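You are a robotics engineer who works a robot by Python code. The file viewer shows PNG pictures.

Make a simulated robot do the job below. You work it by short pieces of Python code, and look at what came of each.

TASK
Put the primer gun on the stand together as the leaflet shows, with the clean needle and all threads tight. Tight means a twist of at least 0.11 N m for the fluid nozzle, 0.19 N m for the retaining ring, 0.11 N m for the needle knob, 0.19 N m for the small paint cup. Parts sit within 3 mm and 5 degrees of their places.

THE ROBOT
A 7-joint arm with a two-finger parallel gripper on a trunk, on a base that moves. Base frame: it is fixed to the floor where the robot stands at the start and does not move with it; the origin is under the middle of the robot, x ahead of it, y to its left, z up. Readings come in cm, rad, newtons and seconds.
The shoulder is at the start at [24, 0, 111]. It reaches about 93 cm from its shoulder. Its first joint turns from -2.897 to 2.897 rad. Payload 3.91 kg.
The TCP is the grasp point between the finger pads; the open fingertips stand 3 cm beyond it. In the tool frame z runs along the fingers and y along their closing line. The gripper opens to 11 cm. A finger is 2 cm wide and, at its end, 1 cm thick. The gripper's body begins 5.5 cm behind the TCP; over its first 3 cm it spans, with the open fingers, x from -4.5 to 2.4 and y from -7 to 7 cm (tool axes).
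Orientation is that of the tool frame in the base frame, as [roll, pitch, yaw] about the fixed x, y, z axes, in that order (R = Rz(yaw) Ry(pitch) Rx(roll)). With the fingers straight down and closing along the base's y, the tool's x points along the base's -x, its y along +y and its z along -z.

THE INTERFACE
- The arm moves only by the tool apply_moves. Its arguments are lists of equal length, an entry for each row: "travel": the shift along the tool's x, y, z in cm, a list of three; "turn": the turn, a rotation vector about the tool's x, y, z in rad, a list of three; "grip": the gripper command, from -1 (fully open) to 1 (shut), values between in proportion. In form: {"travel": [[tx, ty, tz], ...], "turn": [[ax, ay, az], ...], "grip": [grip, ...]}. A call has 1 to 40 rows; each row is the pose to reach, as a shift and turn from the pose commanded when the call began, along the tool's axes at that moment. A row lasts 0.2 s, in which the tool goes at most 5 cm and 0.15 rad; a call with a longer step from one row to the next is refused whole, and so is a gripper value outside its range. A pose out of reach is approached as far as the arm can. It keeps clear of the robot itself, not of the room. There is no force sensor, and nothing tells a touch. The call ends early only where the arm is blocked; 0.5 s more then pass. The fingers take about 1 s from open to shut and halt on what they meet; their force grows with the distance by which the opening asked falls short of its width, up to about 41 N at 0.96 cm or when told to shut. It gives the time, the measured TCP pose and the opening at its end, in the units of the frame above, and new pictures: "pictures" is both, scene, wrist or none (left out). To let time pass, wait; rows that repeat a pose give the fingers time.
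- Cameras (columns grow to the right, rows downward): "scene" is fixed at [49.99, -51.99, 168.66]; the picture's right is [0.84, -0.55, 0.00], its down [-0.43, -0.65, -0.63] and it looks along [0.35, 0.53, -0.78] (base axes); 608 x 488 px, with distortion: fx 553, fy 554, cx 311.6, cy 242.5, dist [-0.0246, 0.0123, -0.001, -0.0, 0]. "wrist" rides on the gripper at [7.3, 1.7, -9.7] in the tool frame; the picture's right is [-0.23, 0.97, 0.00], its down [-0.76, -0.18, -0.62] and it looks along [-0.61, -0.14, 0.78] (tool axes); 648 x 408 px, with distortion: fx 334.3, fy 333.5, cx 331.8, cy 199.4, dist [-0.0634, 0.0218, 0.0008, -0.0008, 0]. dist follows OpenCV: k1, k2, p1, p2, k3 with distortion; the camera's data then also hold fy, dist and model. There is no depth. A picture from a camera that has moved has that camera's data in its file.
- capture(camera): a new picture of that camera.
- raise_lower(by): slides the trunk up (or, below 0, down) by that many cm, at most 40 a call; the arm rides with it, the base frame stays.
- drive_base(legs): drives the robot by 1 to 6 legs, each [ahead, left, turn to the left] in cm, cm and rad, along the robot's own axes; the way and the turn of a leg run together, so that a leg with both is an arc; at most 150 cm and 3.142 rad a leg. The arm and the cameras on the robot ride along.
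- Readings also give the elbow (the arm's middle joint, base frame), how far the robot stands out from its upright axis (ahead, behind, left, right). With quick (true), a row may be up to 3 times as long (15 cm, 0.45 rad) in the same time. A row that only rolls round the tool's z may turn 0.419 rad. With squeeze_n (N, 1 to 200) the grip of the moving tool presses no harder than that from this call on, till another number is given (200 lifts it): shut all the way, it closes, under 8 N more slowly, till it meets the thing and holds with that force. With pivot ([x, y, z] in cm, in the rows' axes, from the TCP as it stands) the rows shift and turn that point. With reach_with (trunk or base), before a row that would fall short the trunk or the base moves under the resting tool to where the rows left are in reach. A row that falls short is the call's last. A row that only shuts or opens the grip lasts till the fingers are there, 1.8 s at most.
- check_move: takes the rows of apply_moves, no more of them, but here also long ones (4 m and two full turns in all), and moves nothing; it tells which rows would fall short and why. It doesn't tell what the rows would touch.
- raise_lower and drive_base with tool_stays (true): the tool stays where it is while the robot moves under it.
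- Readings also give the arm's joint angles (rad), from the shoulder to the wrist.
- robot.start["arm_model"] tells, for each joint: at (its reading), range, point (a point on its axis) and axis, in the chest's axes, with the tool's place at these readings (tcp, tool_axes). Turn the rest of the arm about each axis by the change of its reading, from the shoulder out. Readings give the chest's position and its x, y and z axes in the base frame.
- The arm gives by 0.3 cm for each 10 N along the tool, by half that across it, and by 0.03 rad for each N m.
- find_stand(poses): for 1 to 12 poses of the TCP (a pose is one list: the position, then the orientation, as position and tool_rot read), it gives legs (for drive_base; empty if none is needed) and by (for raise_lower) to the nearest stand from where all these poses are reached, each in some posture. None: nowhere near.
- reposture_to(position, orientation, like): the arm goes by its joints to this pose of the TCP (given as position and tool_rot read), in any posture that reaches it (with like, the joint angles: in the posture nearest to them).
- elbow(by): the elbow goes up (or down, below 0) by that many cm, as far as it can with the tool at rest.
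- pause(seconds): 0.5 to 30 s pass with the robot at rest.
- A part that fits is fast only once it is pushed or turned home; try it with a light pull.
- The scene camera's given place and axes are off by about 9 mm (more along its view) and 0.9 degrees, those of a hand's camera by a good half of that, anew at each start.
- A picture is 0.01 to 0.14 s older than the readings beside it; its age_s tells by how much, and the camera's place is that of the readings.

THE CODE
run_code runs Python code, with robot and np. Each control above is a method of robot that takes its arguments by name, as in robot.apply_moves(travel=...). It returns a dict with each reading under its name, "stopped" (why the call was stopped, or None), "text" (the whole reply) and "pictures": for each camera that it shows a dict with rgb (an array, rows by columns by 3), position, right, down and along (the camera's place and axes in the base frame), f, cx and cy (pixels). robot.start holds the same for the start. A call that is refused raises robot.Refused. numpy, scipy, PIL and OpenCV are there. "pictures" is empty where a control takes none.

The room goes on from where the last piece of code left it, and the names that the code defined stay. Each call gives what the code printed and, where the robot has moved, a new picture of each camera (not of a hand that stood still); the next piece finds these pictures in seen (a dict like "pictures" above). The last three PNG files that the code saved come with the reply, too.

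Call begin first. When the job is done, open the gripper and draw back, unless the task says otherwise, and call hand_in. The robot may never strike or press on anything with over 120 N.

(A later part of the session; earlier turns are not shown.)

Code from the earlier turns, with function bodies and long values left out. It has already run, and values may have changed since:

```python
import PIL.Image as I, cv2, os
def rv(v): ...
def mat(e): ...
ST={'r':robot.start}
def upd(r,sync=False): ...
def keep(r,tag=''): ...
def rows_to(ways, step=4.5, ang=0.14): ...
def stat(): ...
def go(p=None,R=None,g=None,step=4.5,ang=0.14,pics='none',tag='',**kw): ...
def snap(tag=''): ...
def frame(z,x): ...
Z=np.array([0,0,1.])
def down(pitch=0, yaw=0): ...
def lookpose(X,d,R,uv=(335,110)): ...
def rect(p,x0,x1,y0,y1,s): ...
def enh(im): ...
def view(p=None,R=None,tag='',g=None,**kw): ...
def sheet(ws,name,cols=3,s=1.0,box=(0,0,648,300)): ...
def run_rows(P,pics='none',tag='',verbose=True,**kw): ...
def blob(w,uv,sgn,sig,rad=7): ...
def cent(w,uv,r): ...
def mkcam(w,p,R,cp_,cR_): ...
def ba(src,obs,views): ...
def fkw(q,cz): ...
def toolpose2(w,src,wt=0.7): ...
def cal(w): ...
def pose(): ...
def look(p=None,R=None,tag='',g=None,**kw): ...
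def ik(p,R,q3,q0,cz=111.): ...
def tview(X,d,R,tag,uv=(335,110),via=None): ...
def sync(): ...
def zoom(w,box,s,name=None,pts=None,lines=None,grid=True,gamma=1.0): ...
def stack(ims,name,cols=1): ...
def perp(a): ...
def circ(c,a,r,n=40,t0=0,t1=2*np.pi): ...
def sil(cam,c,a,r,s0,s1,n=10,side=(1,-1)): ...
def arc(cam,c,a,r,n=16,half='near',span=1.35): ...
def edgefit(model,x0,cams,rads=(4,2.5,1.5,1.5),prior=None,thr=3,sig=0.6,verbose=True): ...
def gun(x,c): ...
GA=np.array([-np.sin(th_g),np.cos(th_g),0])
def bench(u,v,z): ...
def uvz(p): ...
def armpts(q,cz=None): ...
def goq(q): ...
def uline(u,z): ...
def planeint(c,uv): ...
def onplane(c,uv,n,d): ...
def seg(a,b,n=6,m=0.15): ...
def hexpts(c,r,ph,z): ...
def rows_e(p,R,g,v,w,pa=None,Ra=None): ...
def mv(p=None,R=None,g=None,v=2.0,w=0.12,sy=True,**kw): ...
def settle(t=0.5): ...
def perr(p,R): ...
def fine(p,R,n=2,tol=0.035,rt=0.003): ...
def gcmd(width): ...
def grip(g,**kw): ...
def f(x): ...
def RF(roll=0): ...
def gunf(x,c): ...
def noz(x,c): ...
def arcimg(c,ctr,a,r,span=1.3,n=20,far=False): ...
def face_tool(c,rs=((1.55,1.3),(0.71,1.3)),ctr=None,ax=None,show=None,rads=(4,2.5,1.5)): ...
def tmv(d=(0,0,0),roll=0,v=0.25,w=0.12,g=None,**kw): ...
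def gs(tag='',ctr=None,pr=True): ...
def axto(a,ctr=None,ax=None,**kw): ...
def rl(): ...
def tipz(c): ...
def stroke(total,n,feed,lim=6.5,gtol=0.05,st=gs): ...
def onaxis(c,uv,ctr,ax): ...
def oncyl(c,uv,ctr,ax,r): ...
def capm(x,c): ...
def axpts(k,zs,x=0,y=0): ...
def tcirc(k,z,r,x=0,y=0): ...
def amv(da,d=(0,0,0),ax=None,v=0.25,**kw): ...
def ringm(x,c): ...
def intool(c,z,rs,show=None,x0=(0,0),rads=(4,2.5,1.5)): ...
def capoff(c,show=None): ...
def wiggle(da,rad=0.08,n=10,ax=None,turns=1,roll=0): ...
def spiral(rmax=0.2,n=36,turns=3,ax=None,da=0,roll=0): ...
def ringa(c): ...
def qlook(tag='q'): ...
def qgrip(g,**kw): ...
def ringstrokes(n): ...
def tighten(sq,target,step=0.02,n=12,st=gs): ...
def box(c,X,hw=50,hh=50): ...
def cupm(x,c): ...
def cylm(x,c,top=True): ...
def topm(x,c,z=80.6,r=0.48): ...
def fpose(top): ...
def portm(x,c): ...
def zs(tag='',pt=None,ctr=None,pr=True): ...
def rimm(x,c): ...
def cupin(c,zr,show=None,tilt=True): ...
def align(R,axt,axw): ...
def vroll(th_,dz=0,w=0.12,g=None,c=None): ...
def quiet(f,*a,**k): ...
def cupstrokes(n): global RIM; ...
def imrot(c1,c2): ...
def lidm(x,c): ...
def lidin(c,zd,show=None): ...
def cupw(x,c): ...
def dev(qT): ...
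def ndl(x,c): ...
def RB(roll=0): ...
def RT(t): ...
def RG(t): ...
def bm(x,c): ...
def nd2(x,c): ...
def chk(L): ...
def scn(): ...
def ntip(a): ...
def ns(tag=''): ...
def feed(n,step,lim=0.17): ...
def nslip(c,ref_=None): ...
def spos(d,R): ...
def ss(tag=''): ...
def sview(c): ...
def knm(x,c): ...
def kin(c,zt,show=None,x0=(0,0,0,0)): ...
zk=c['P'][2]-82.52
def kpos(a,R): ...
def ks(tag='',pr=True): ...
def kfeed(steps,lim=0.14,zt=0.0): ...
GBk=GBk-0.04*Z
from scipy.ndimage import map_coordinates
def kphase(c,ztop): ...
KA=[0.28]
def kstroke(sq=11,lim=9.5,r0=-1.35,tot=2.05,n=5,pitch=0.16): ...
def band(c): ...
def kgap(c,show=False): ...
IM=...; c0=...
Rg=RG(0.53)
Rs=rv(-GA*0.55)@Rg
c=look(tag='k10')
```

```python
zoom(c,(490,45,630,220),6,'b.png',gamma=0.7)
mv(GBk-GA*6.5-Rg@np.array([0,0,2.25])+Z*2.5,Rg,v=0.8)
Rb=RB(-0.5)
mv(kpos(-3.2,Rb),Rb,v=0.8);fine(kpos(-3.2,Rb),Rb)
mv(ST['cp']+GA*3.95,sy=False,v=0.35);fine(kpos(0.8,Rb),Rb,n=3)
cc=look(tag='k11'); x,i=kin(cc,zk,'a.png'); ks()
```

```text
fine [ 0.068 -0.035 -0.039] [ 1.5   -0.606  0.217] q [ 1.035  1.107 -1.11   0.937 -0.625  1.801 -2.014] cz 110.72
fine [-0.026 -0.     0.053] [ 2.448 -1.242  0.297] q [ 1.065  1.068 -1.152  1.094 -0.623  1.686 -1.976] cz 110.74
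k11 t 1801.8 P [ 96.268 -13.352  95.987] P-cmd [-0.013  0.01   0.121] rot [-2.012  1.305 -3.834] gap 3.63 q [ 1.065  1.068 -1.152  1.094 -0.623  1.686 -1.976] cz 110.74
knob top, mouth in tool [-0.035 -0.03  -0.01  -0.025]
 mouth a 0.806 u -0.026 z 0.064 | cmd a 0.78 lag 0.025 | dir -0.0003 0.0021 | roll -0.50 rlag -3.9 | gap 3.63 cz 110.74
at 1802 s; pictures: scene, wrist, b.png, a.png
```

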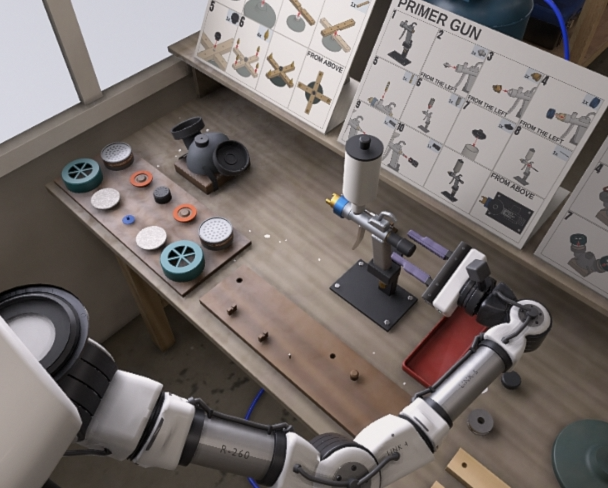

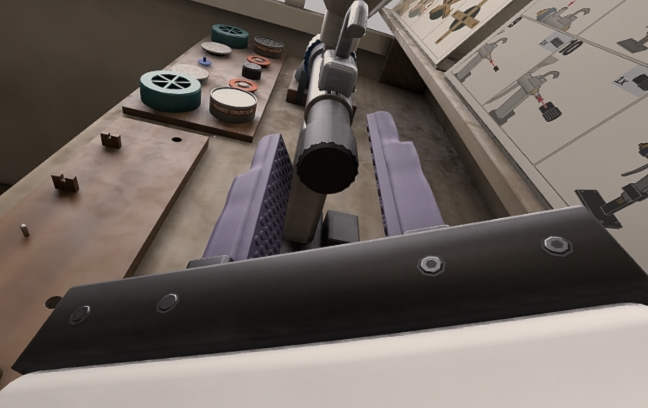

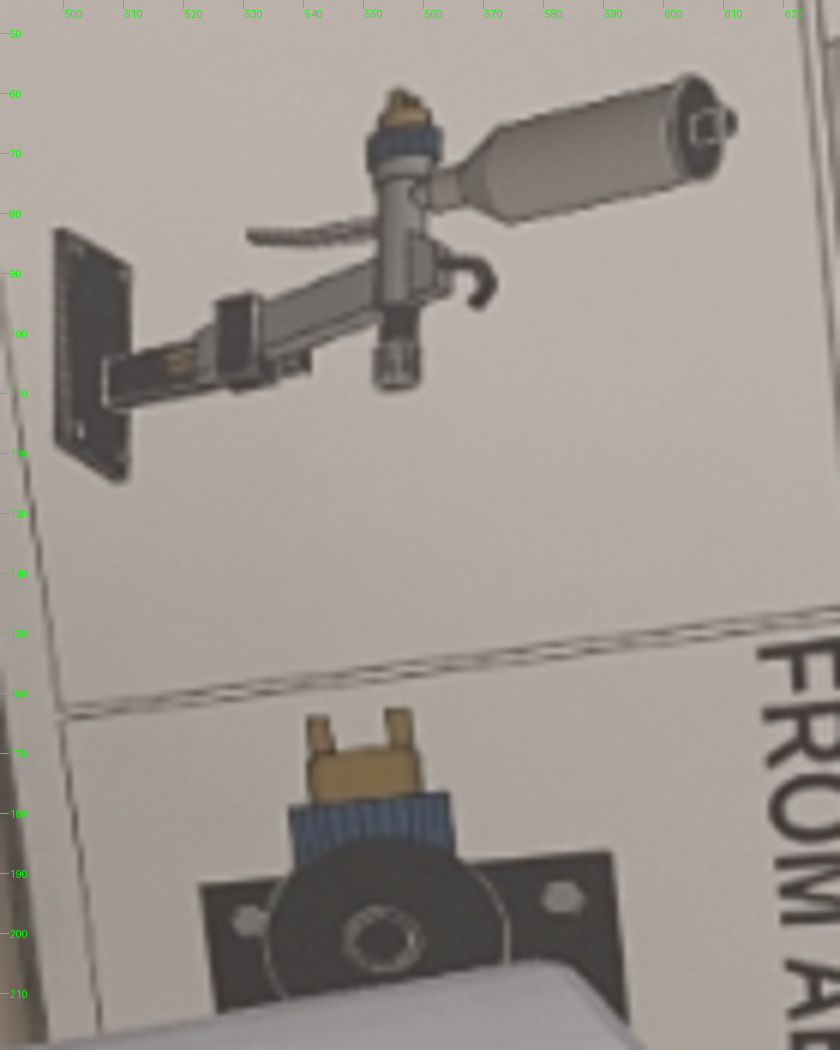

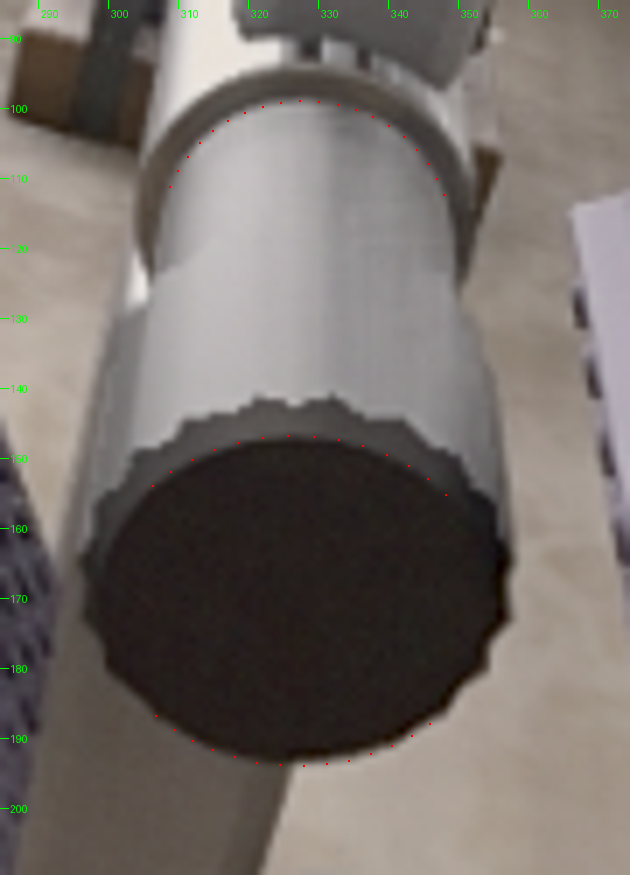

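```python
def kn_strip(c): return zoom(c,(300,133,355,158),9,gamma=0.7)
def tighten2(sq,target,step=0.03,n=8):
    prev=qlook();qgrip(1,squeeze_n=sq);c=qlook();acc=imrot(prev,c)[2];prev=c;print('on closing %.1f'%acc);IM=[kn_strip(c)]
    for k in range(n):
        tmv(roll=step);c=qlook();acc+=imrot(prev,c)[2]-step*1000;prev=c;ks('%d imlag %.1f'%(k,acc));IM.append(kn_strip(c))
        if acc<-target: break
    return c,IM
c,IM=tighten2(22,9)
stack(IM,'b.png',2)
```

```text
on closing 0.3
0 imlag -0.4 mouth a 0.787 u -0.018 z 0.112 | cmd a 0.78 lag 0.006 | dir -0.0015 0.0008 | roll -0.47 rlag -5.0 | gap 2.33 cz 110.74
1 imlag -6.5 mouth a 0.782 u -0.042 z 0.074 | cmd a 0.78 lag 0.001 | dir -0.0025 0.0033 | roll -0.44 rlag -6.0 | gap 2.32 cz 110.74
2 imlag -11.9 mouth a 0.770 u -0.003 z 0.134 | cmd a 0.78 lag -0.011 | dir 0.0000 -0.0004 | roll -0.42 rlag -13.1 | gap 2.32 cz 110.74
at 1808 s; pictures: scene, wrist, b.png
```

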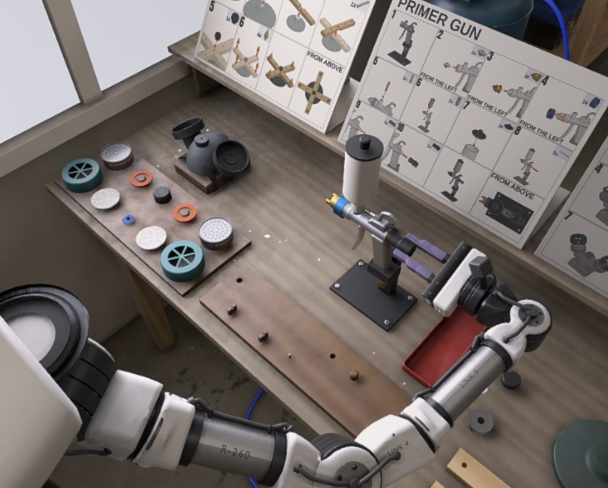

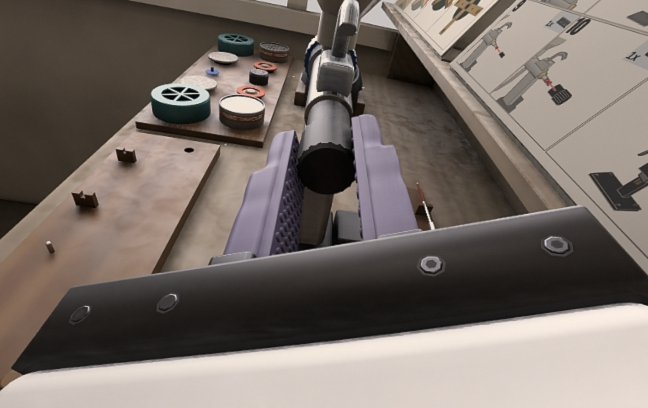

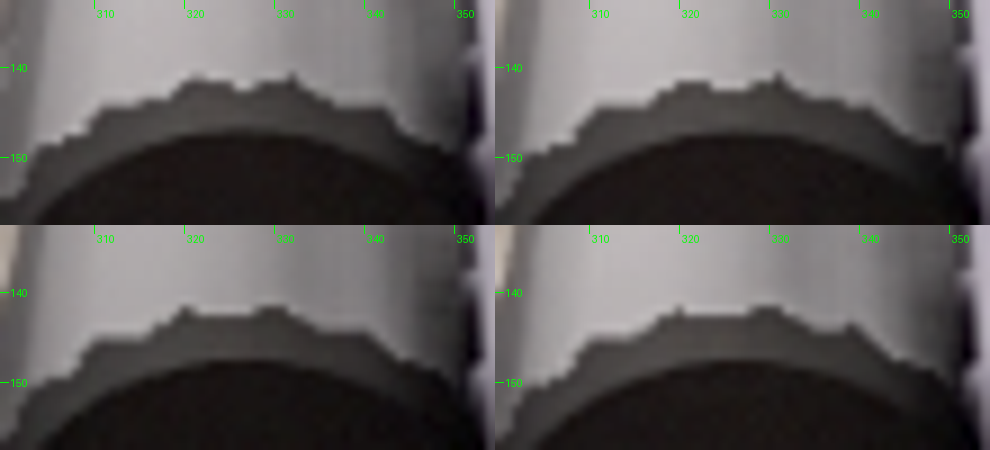

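```python
c1=qlook();qgrip(gcmd(3.6));c2=qlook();print('spring back',imrot(c1,c2));ks()
stack([kn_strip(k) for k in (cc,c1,c2)],'a.png',1)
```

```text
spring back [-1.428  0.004  8.454]
 mouth a 0.803 u -0.020 z 0.120 | cmd a 0.78 lag 0.022 | dir -0.0011 0.0006 | roll -0.41 rlag -3.0 | gap 3.63 cz 110.74
at 1810 s; pictures: scene, wrist, a.png
```

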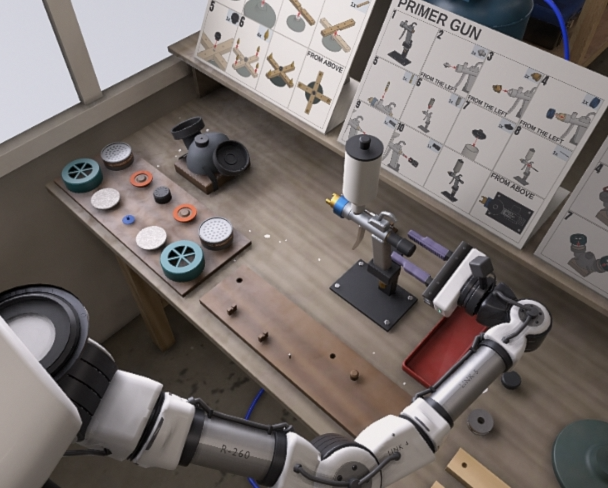

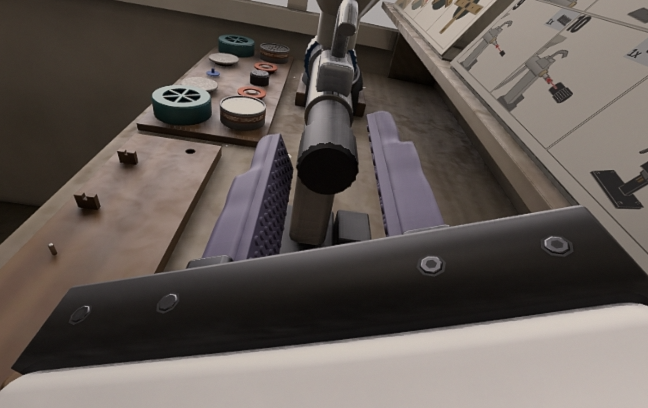

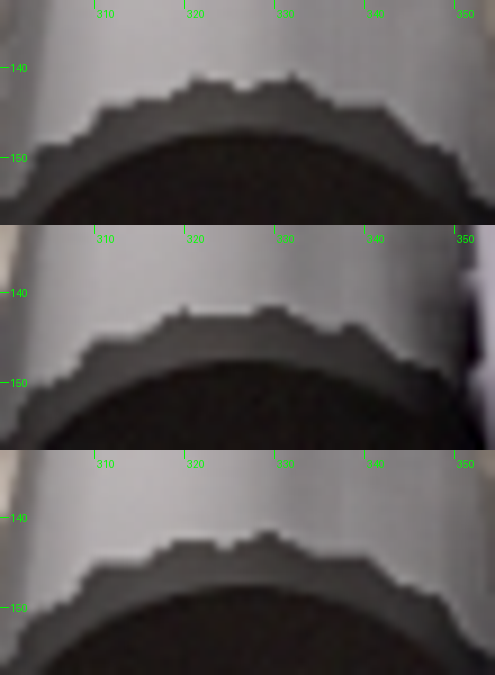

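```python
amv(-4.5,v=0.4)
mv(GBk-GA*10-Rg@np.array([0,0,2.25])+Z*4.0,Rg,v=0.8)
Rs=rv(-GA*1.05)@Rg
sync();chk([(bench(88,-44,104),Rs)])
mv(bench(88,-44,104),Rs,v=1.0);c=look(tag='lf1')
I.fromarray(c['rgb']).resize((1296,816),I.BICUBIC).save('b.png')
```

```text
every row is in reach
lf1 t 1818.9 P [ 96.241 -20.651 104.054] P-cmd [ 0.028 -0.079  0.054] rot [ 2.674  0.392 -0.131] gap 3.63 q [ 1.576  1.264 -1.255  1.892 -1.349  0.908 -1.733] cz 109.88
at 1819 s; pictures: scene, wrist, b.png
```

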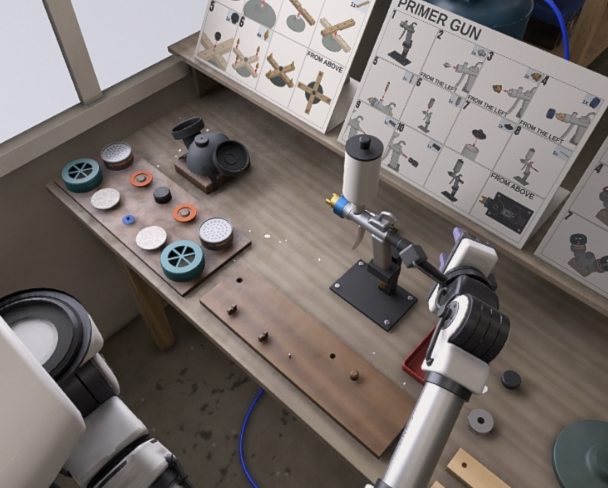

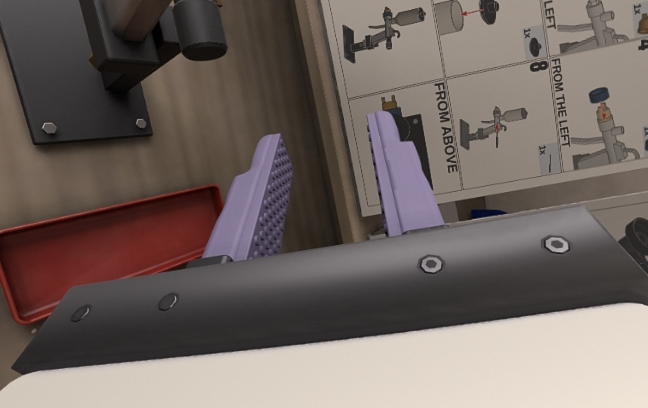

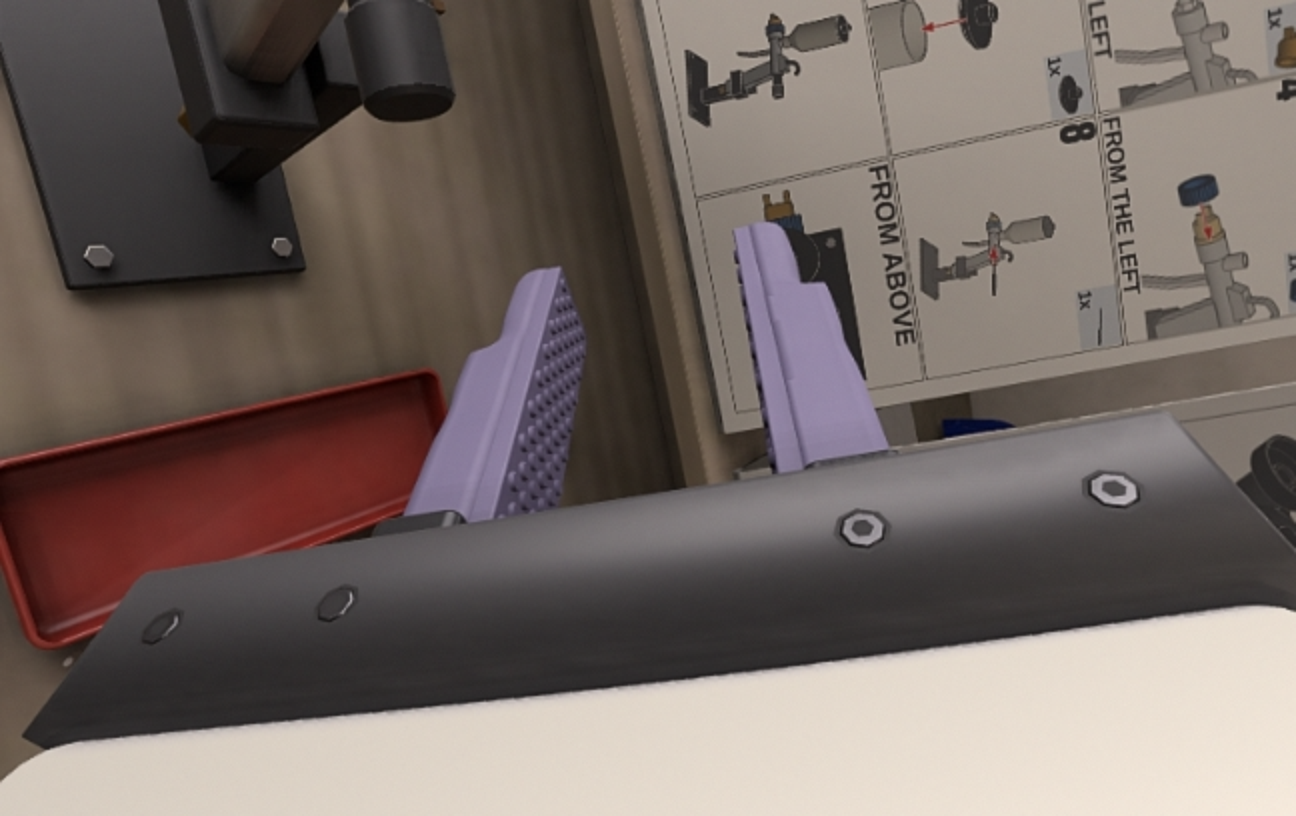

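```python
mv(bench(90,-51,104),Rs,v=1.0,g=gcmd(6.0));mv(bench(94,-51,102.5),Rs,v=0.7);c=look(tag='lf2')
zoom(c,(300,0,460,130),8,'a.png',gamma=0.6)
```

```text
lf2 t 1823.9 P [103.815 -25.699 102.494] P-cmd [ 0.042  0.148 -0.006] rot [-2.685  2.322  0.857] gap 6.03 q [ 1.417  1.258 -1.19   1.532 -1.251  0.986 -1.986] cz 109.88
at 1824 s; pictures: scene, wrist, a.png
```

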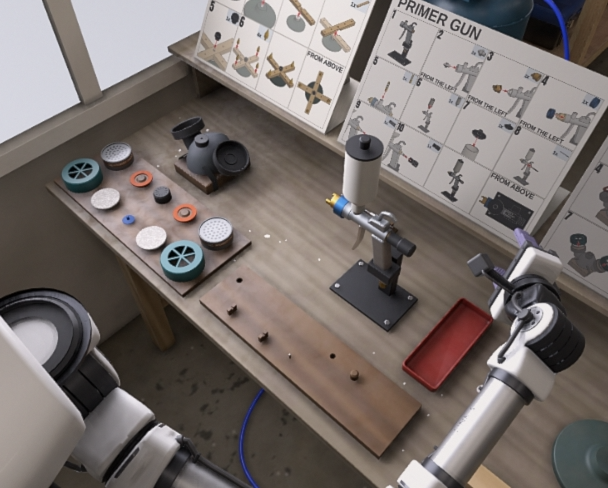

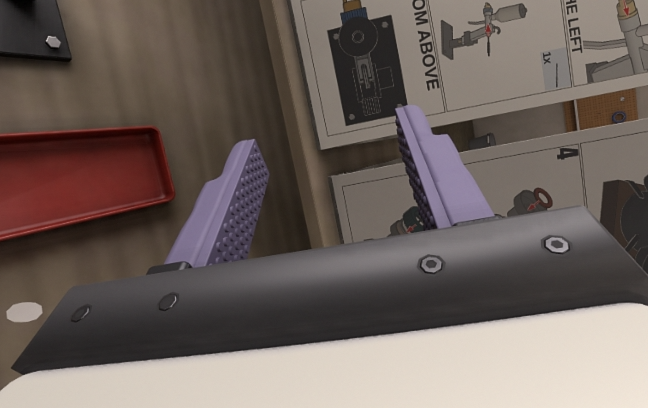

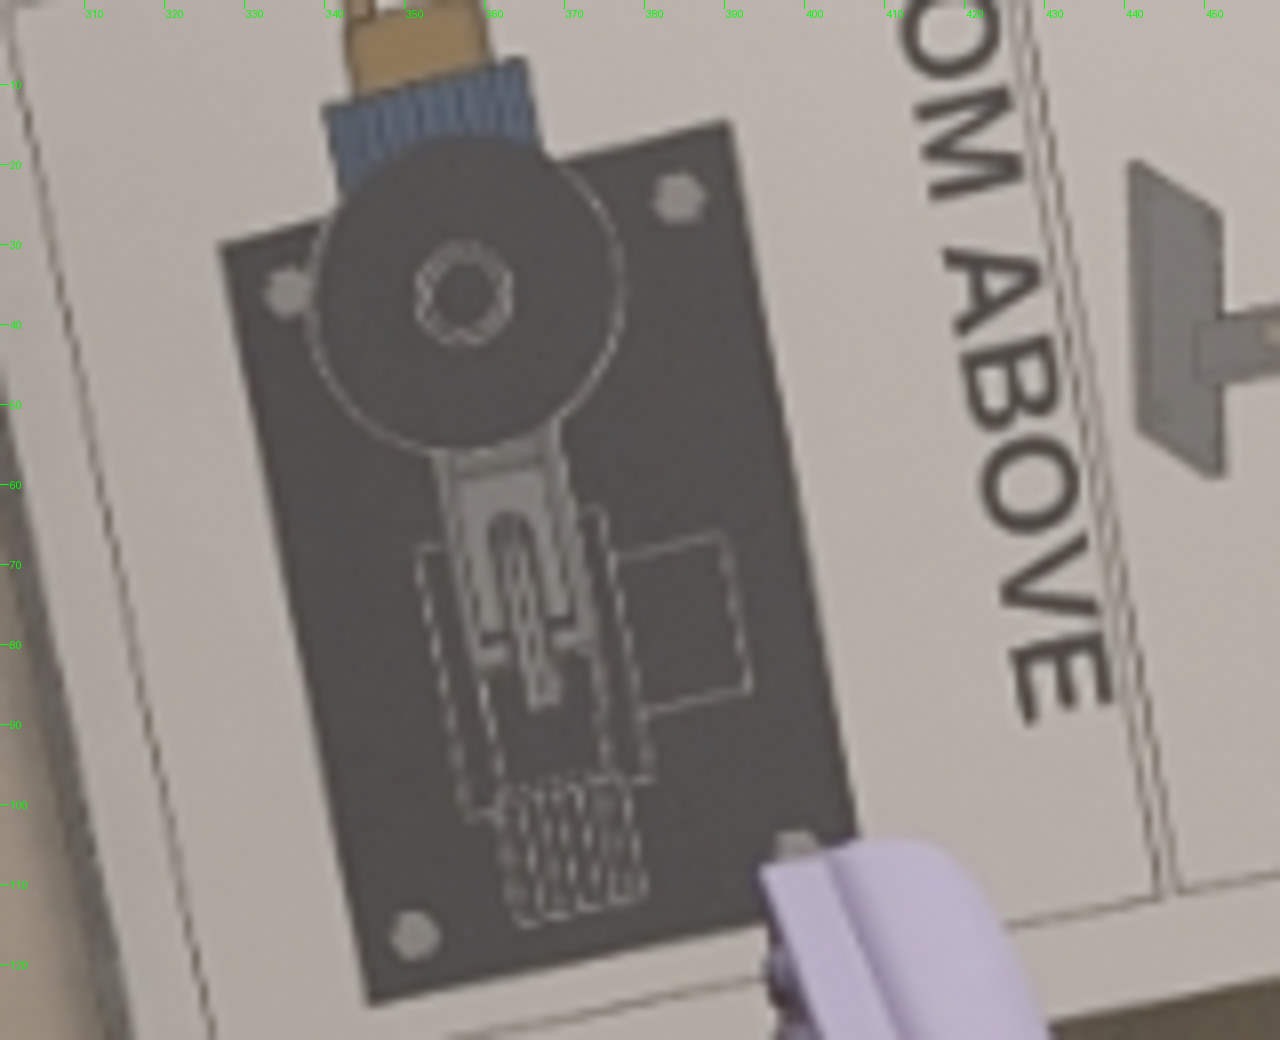

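```python
mv(bench(82,-50,105),Rs,v=1.5)
Rs2=rv(-GA*1.15)@Rg
sync();chk([(bench(76,-42,106),Rs2),(bench(75,-31,103),Rs2)])
```

```text
every row is in reach
at 1826 s; pictures: scene, wrist
```

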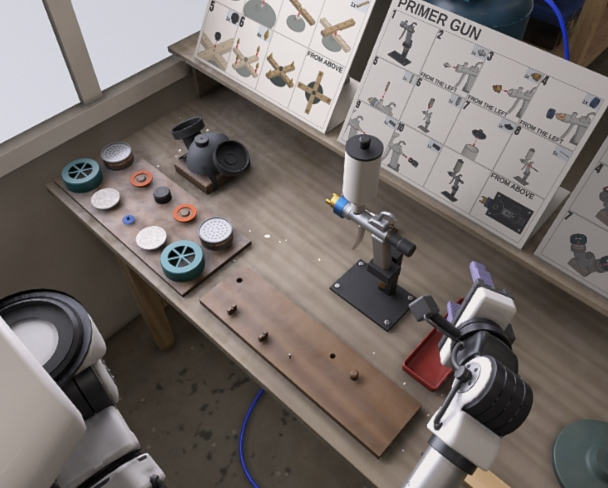

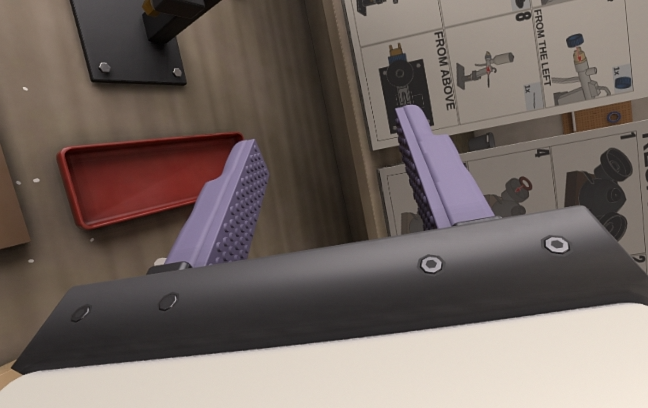

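```python
mv(bench(76,-42,106),Rs2,v=1.5,g=-1);mv(bench(75,-31,103),Rs2,v=1.2);c=look(tag='fin1')
I.fromarray(c['rgb']).crop((230,0,648,230)).resize((418*3,230*3),I.BICUBIC).rotate(90,expand=True).save('a.png')
s=scn();zoom(s,(310,120,440,280),6,'b.png',grid=False,gamma=0.8)
```

```text
fin1 t 1831.8 P [ 80.339 -11.374 103.102] P-cmd [-0.033 -0.134  0.102] rot [-3.613  3.83  -3.128] gap 11.0 q [ 1.874  1.133 -1.401  2.517 -1.703  0.805 -1.356] cz 109.75
at 1832 s; pictures: scene, wrist, a.png, b.png
```

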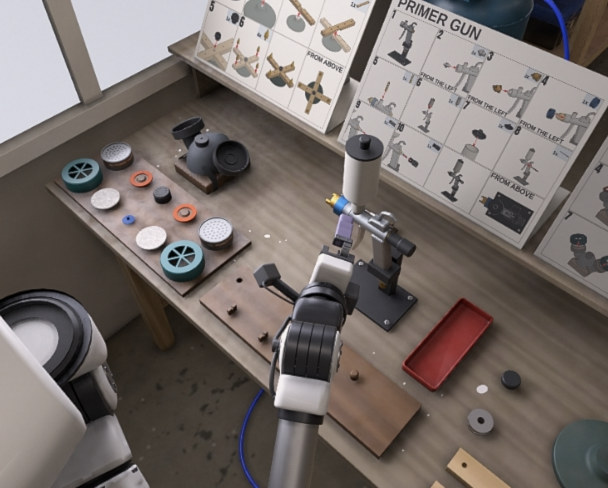

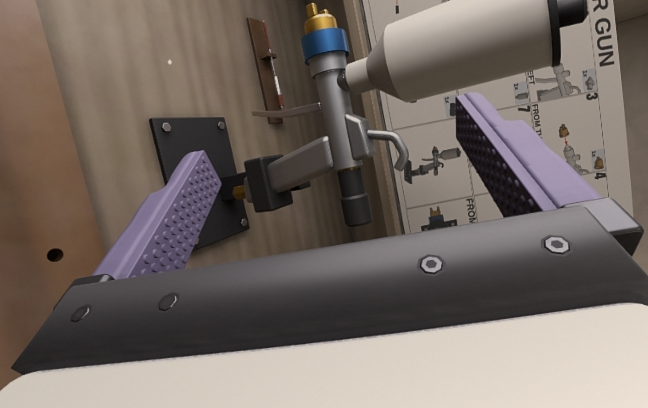

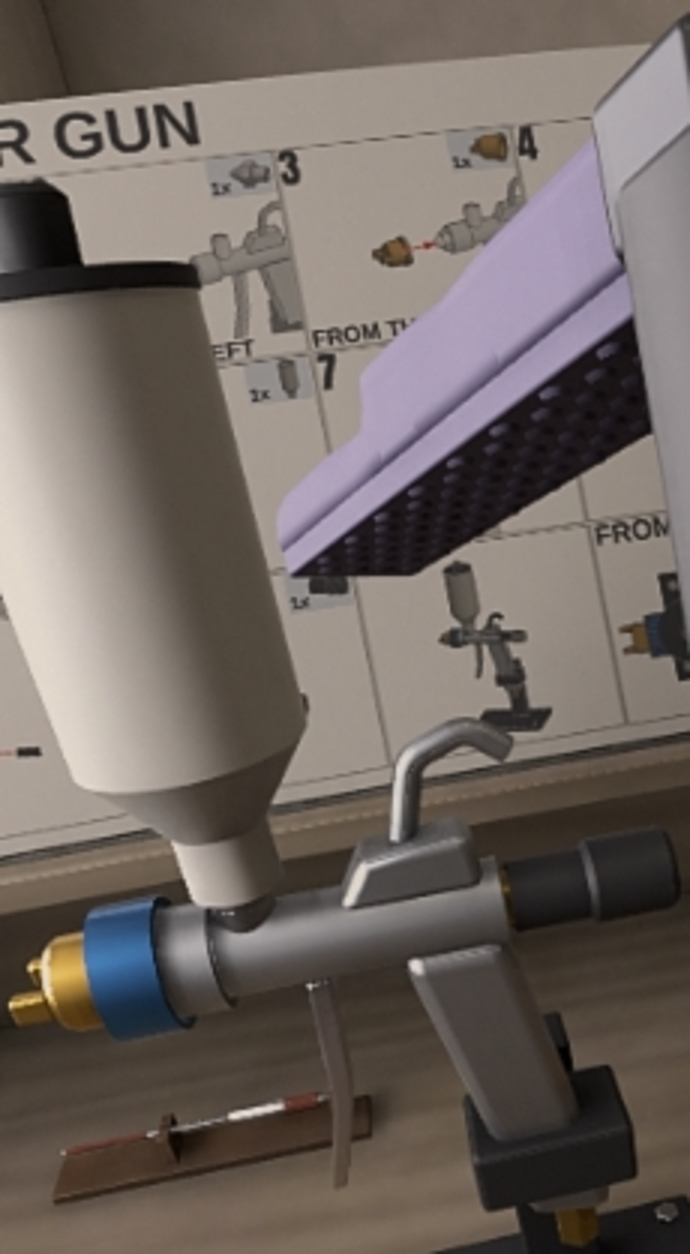

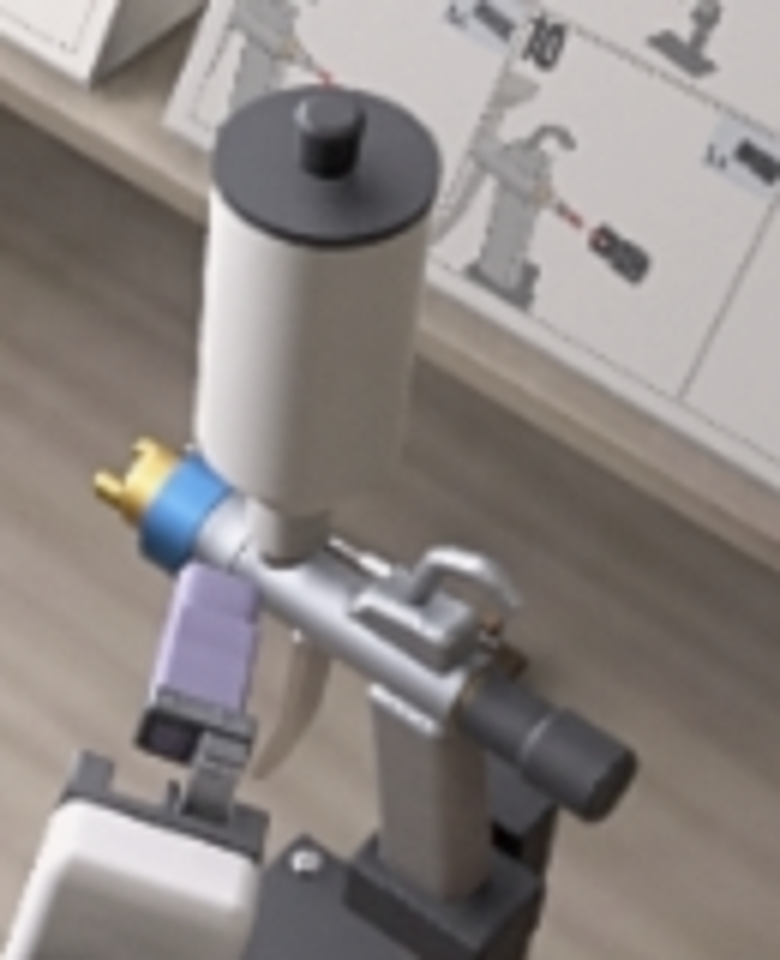

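```python
mv(bench(76,-46,108),Rs2,v=1.5);mv(bench(72,-58,116),Rs,v=1.5);settle(2)
s=scn();s0_=robot.start['pictures']['scene']['rgb']
stack([I.fromarray(s0_),I.fromarray(s['rgb'])],'a.png',2);print(ST['r']['finger_gap'],uvz(ST['p']))
```

```text
11.0 [ 72.046 -57.959 115.91 ]
at 1840 s; pictures: scene, wrist, a.png
```

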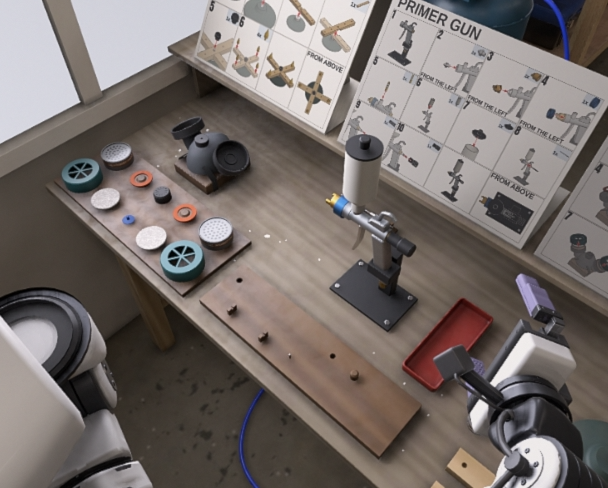

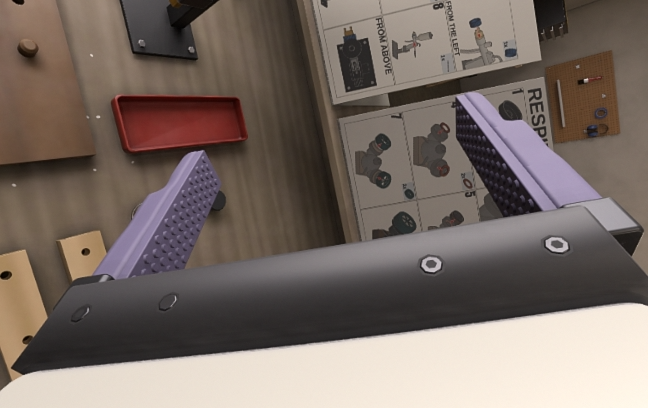

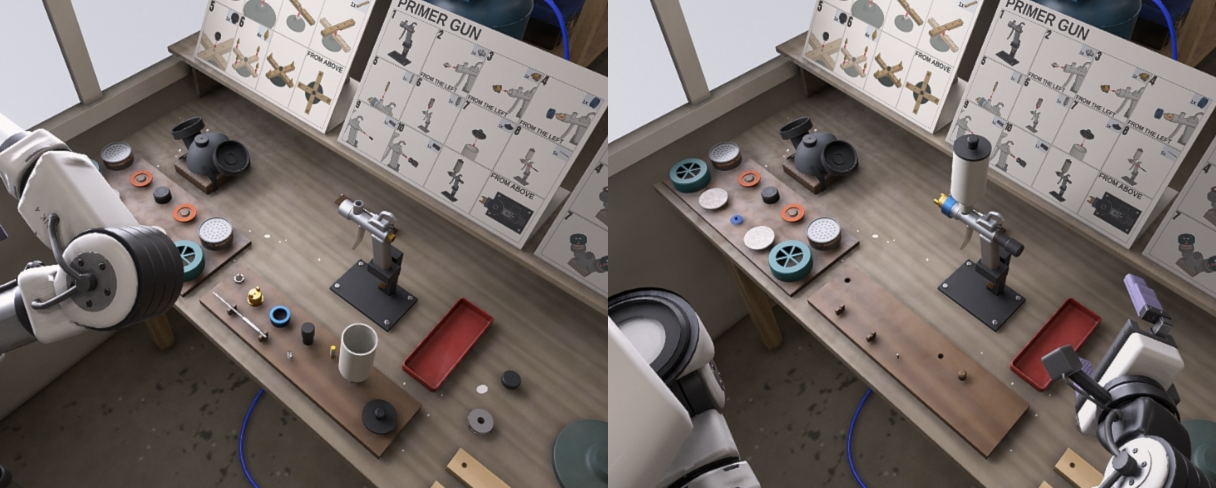

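Request:
hand_in()

```text
Handed in.
```

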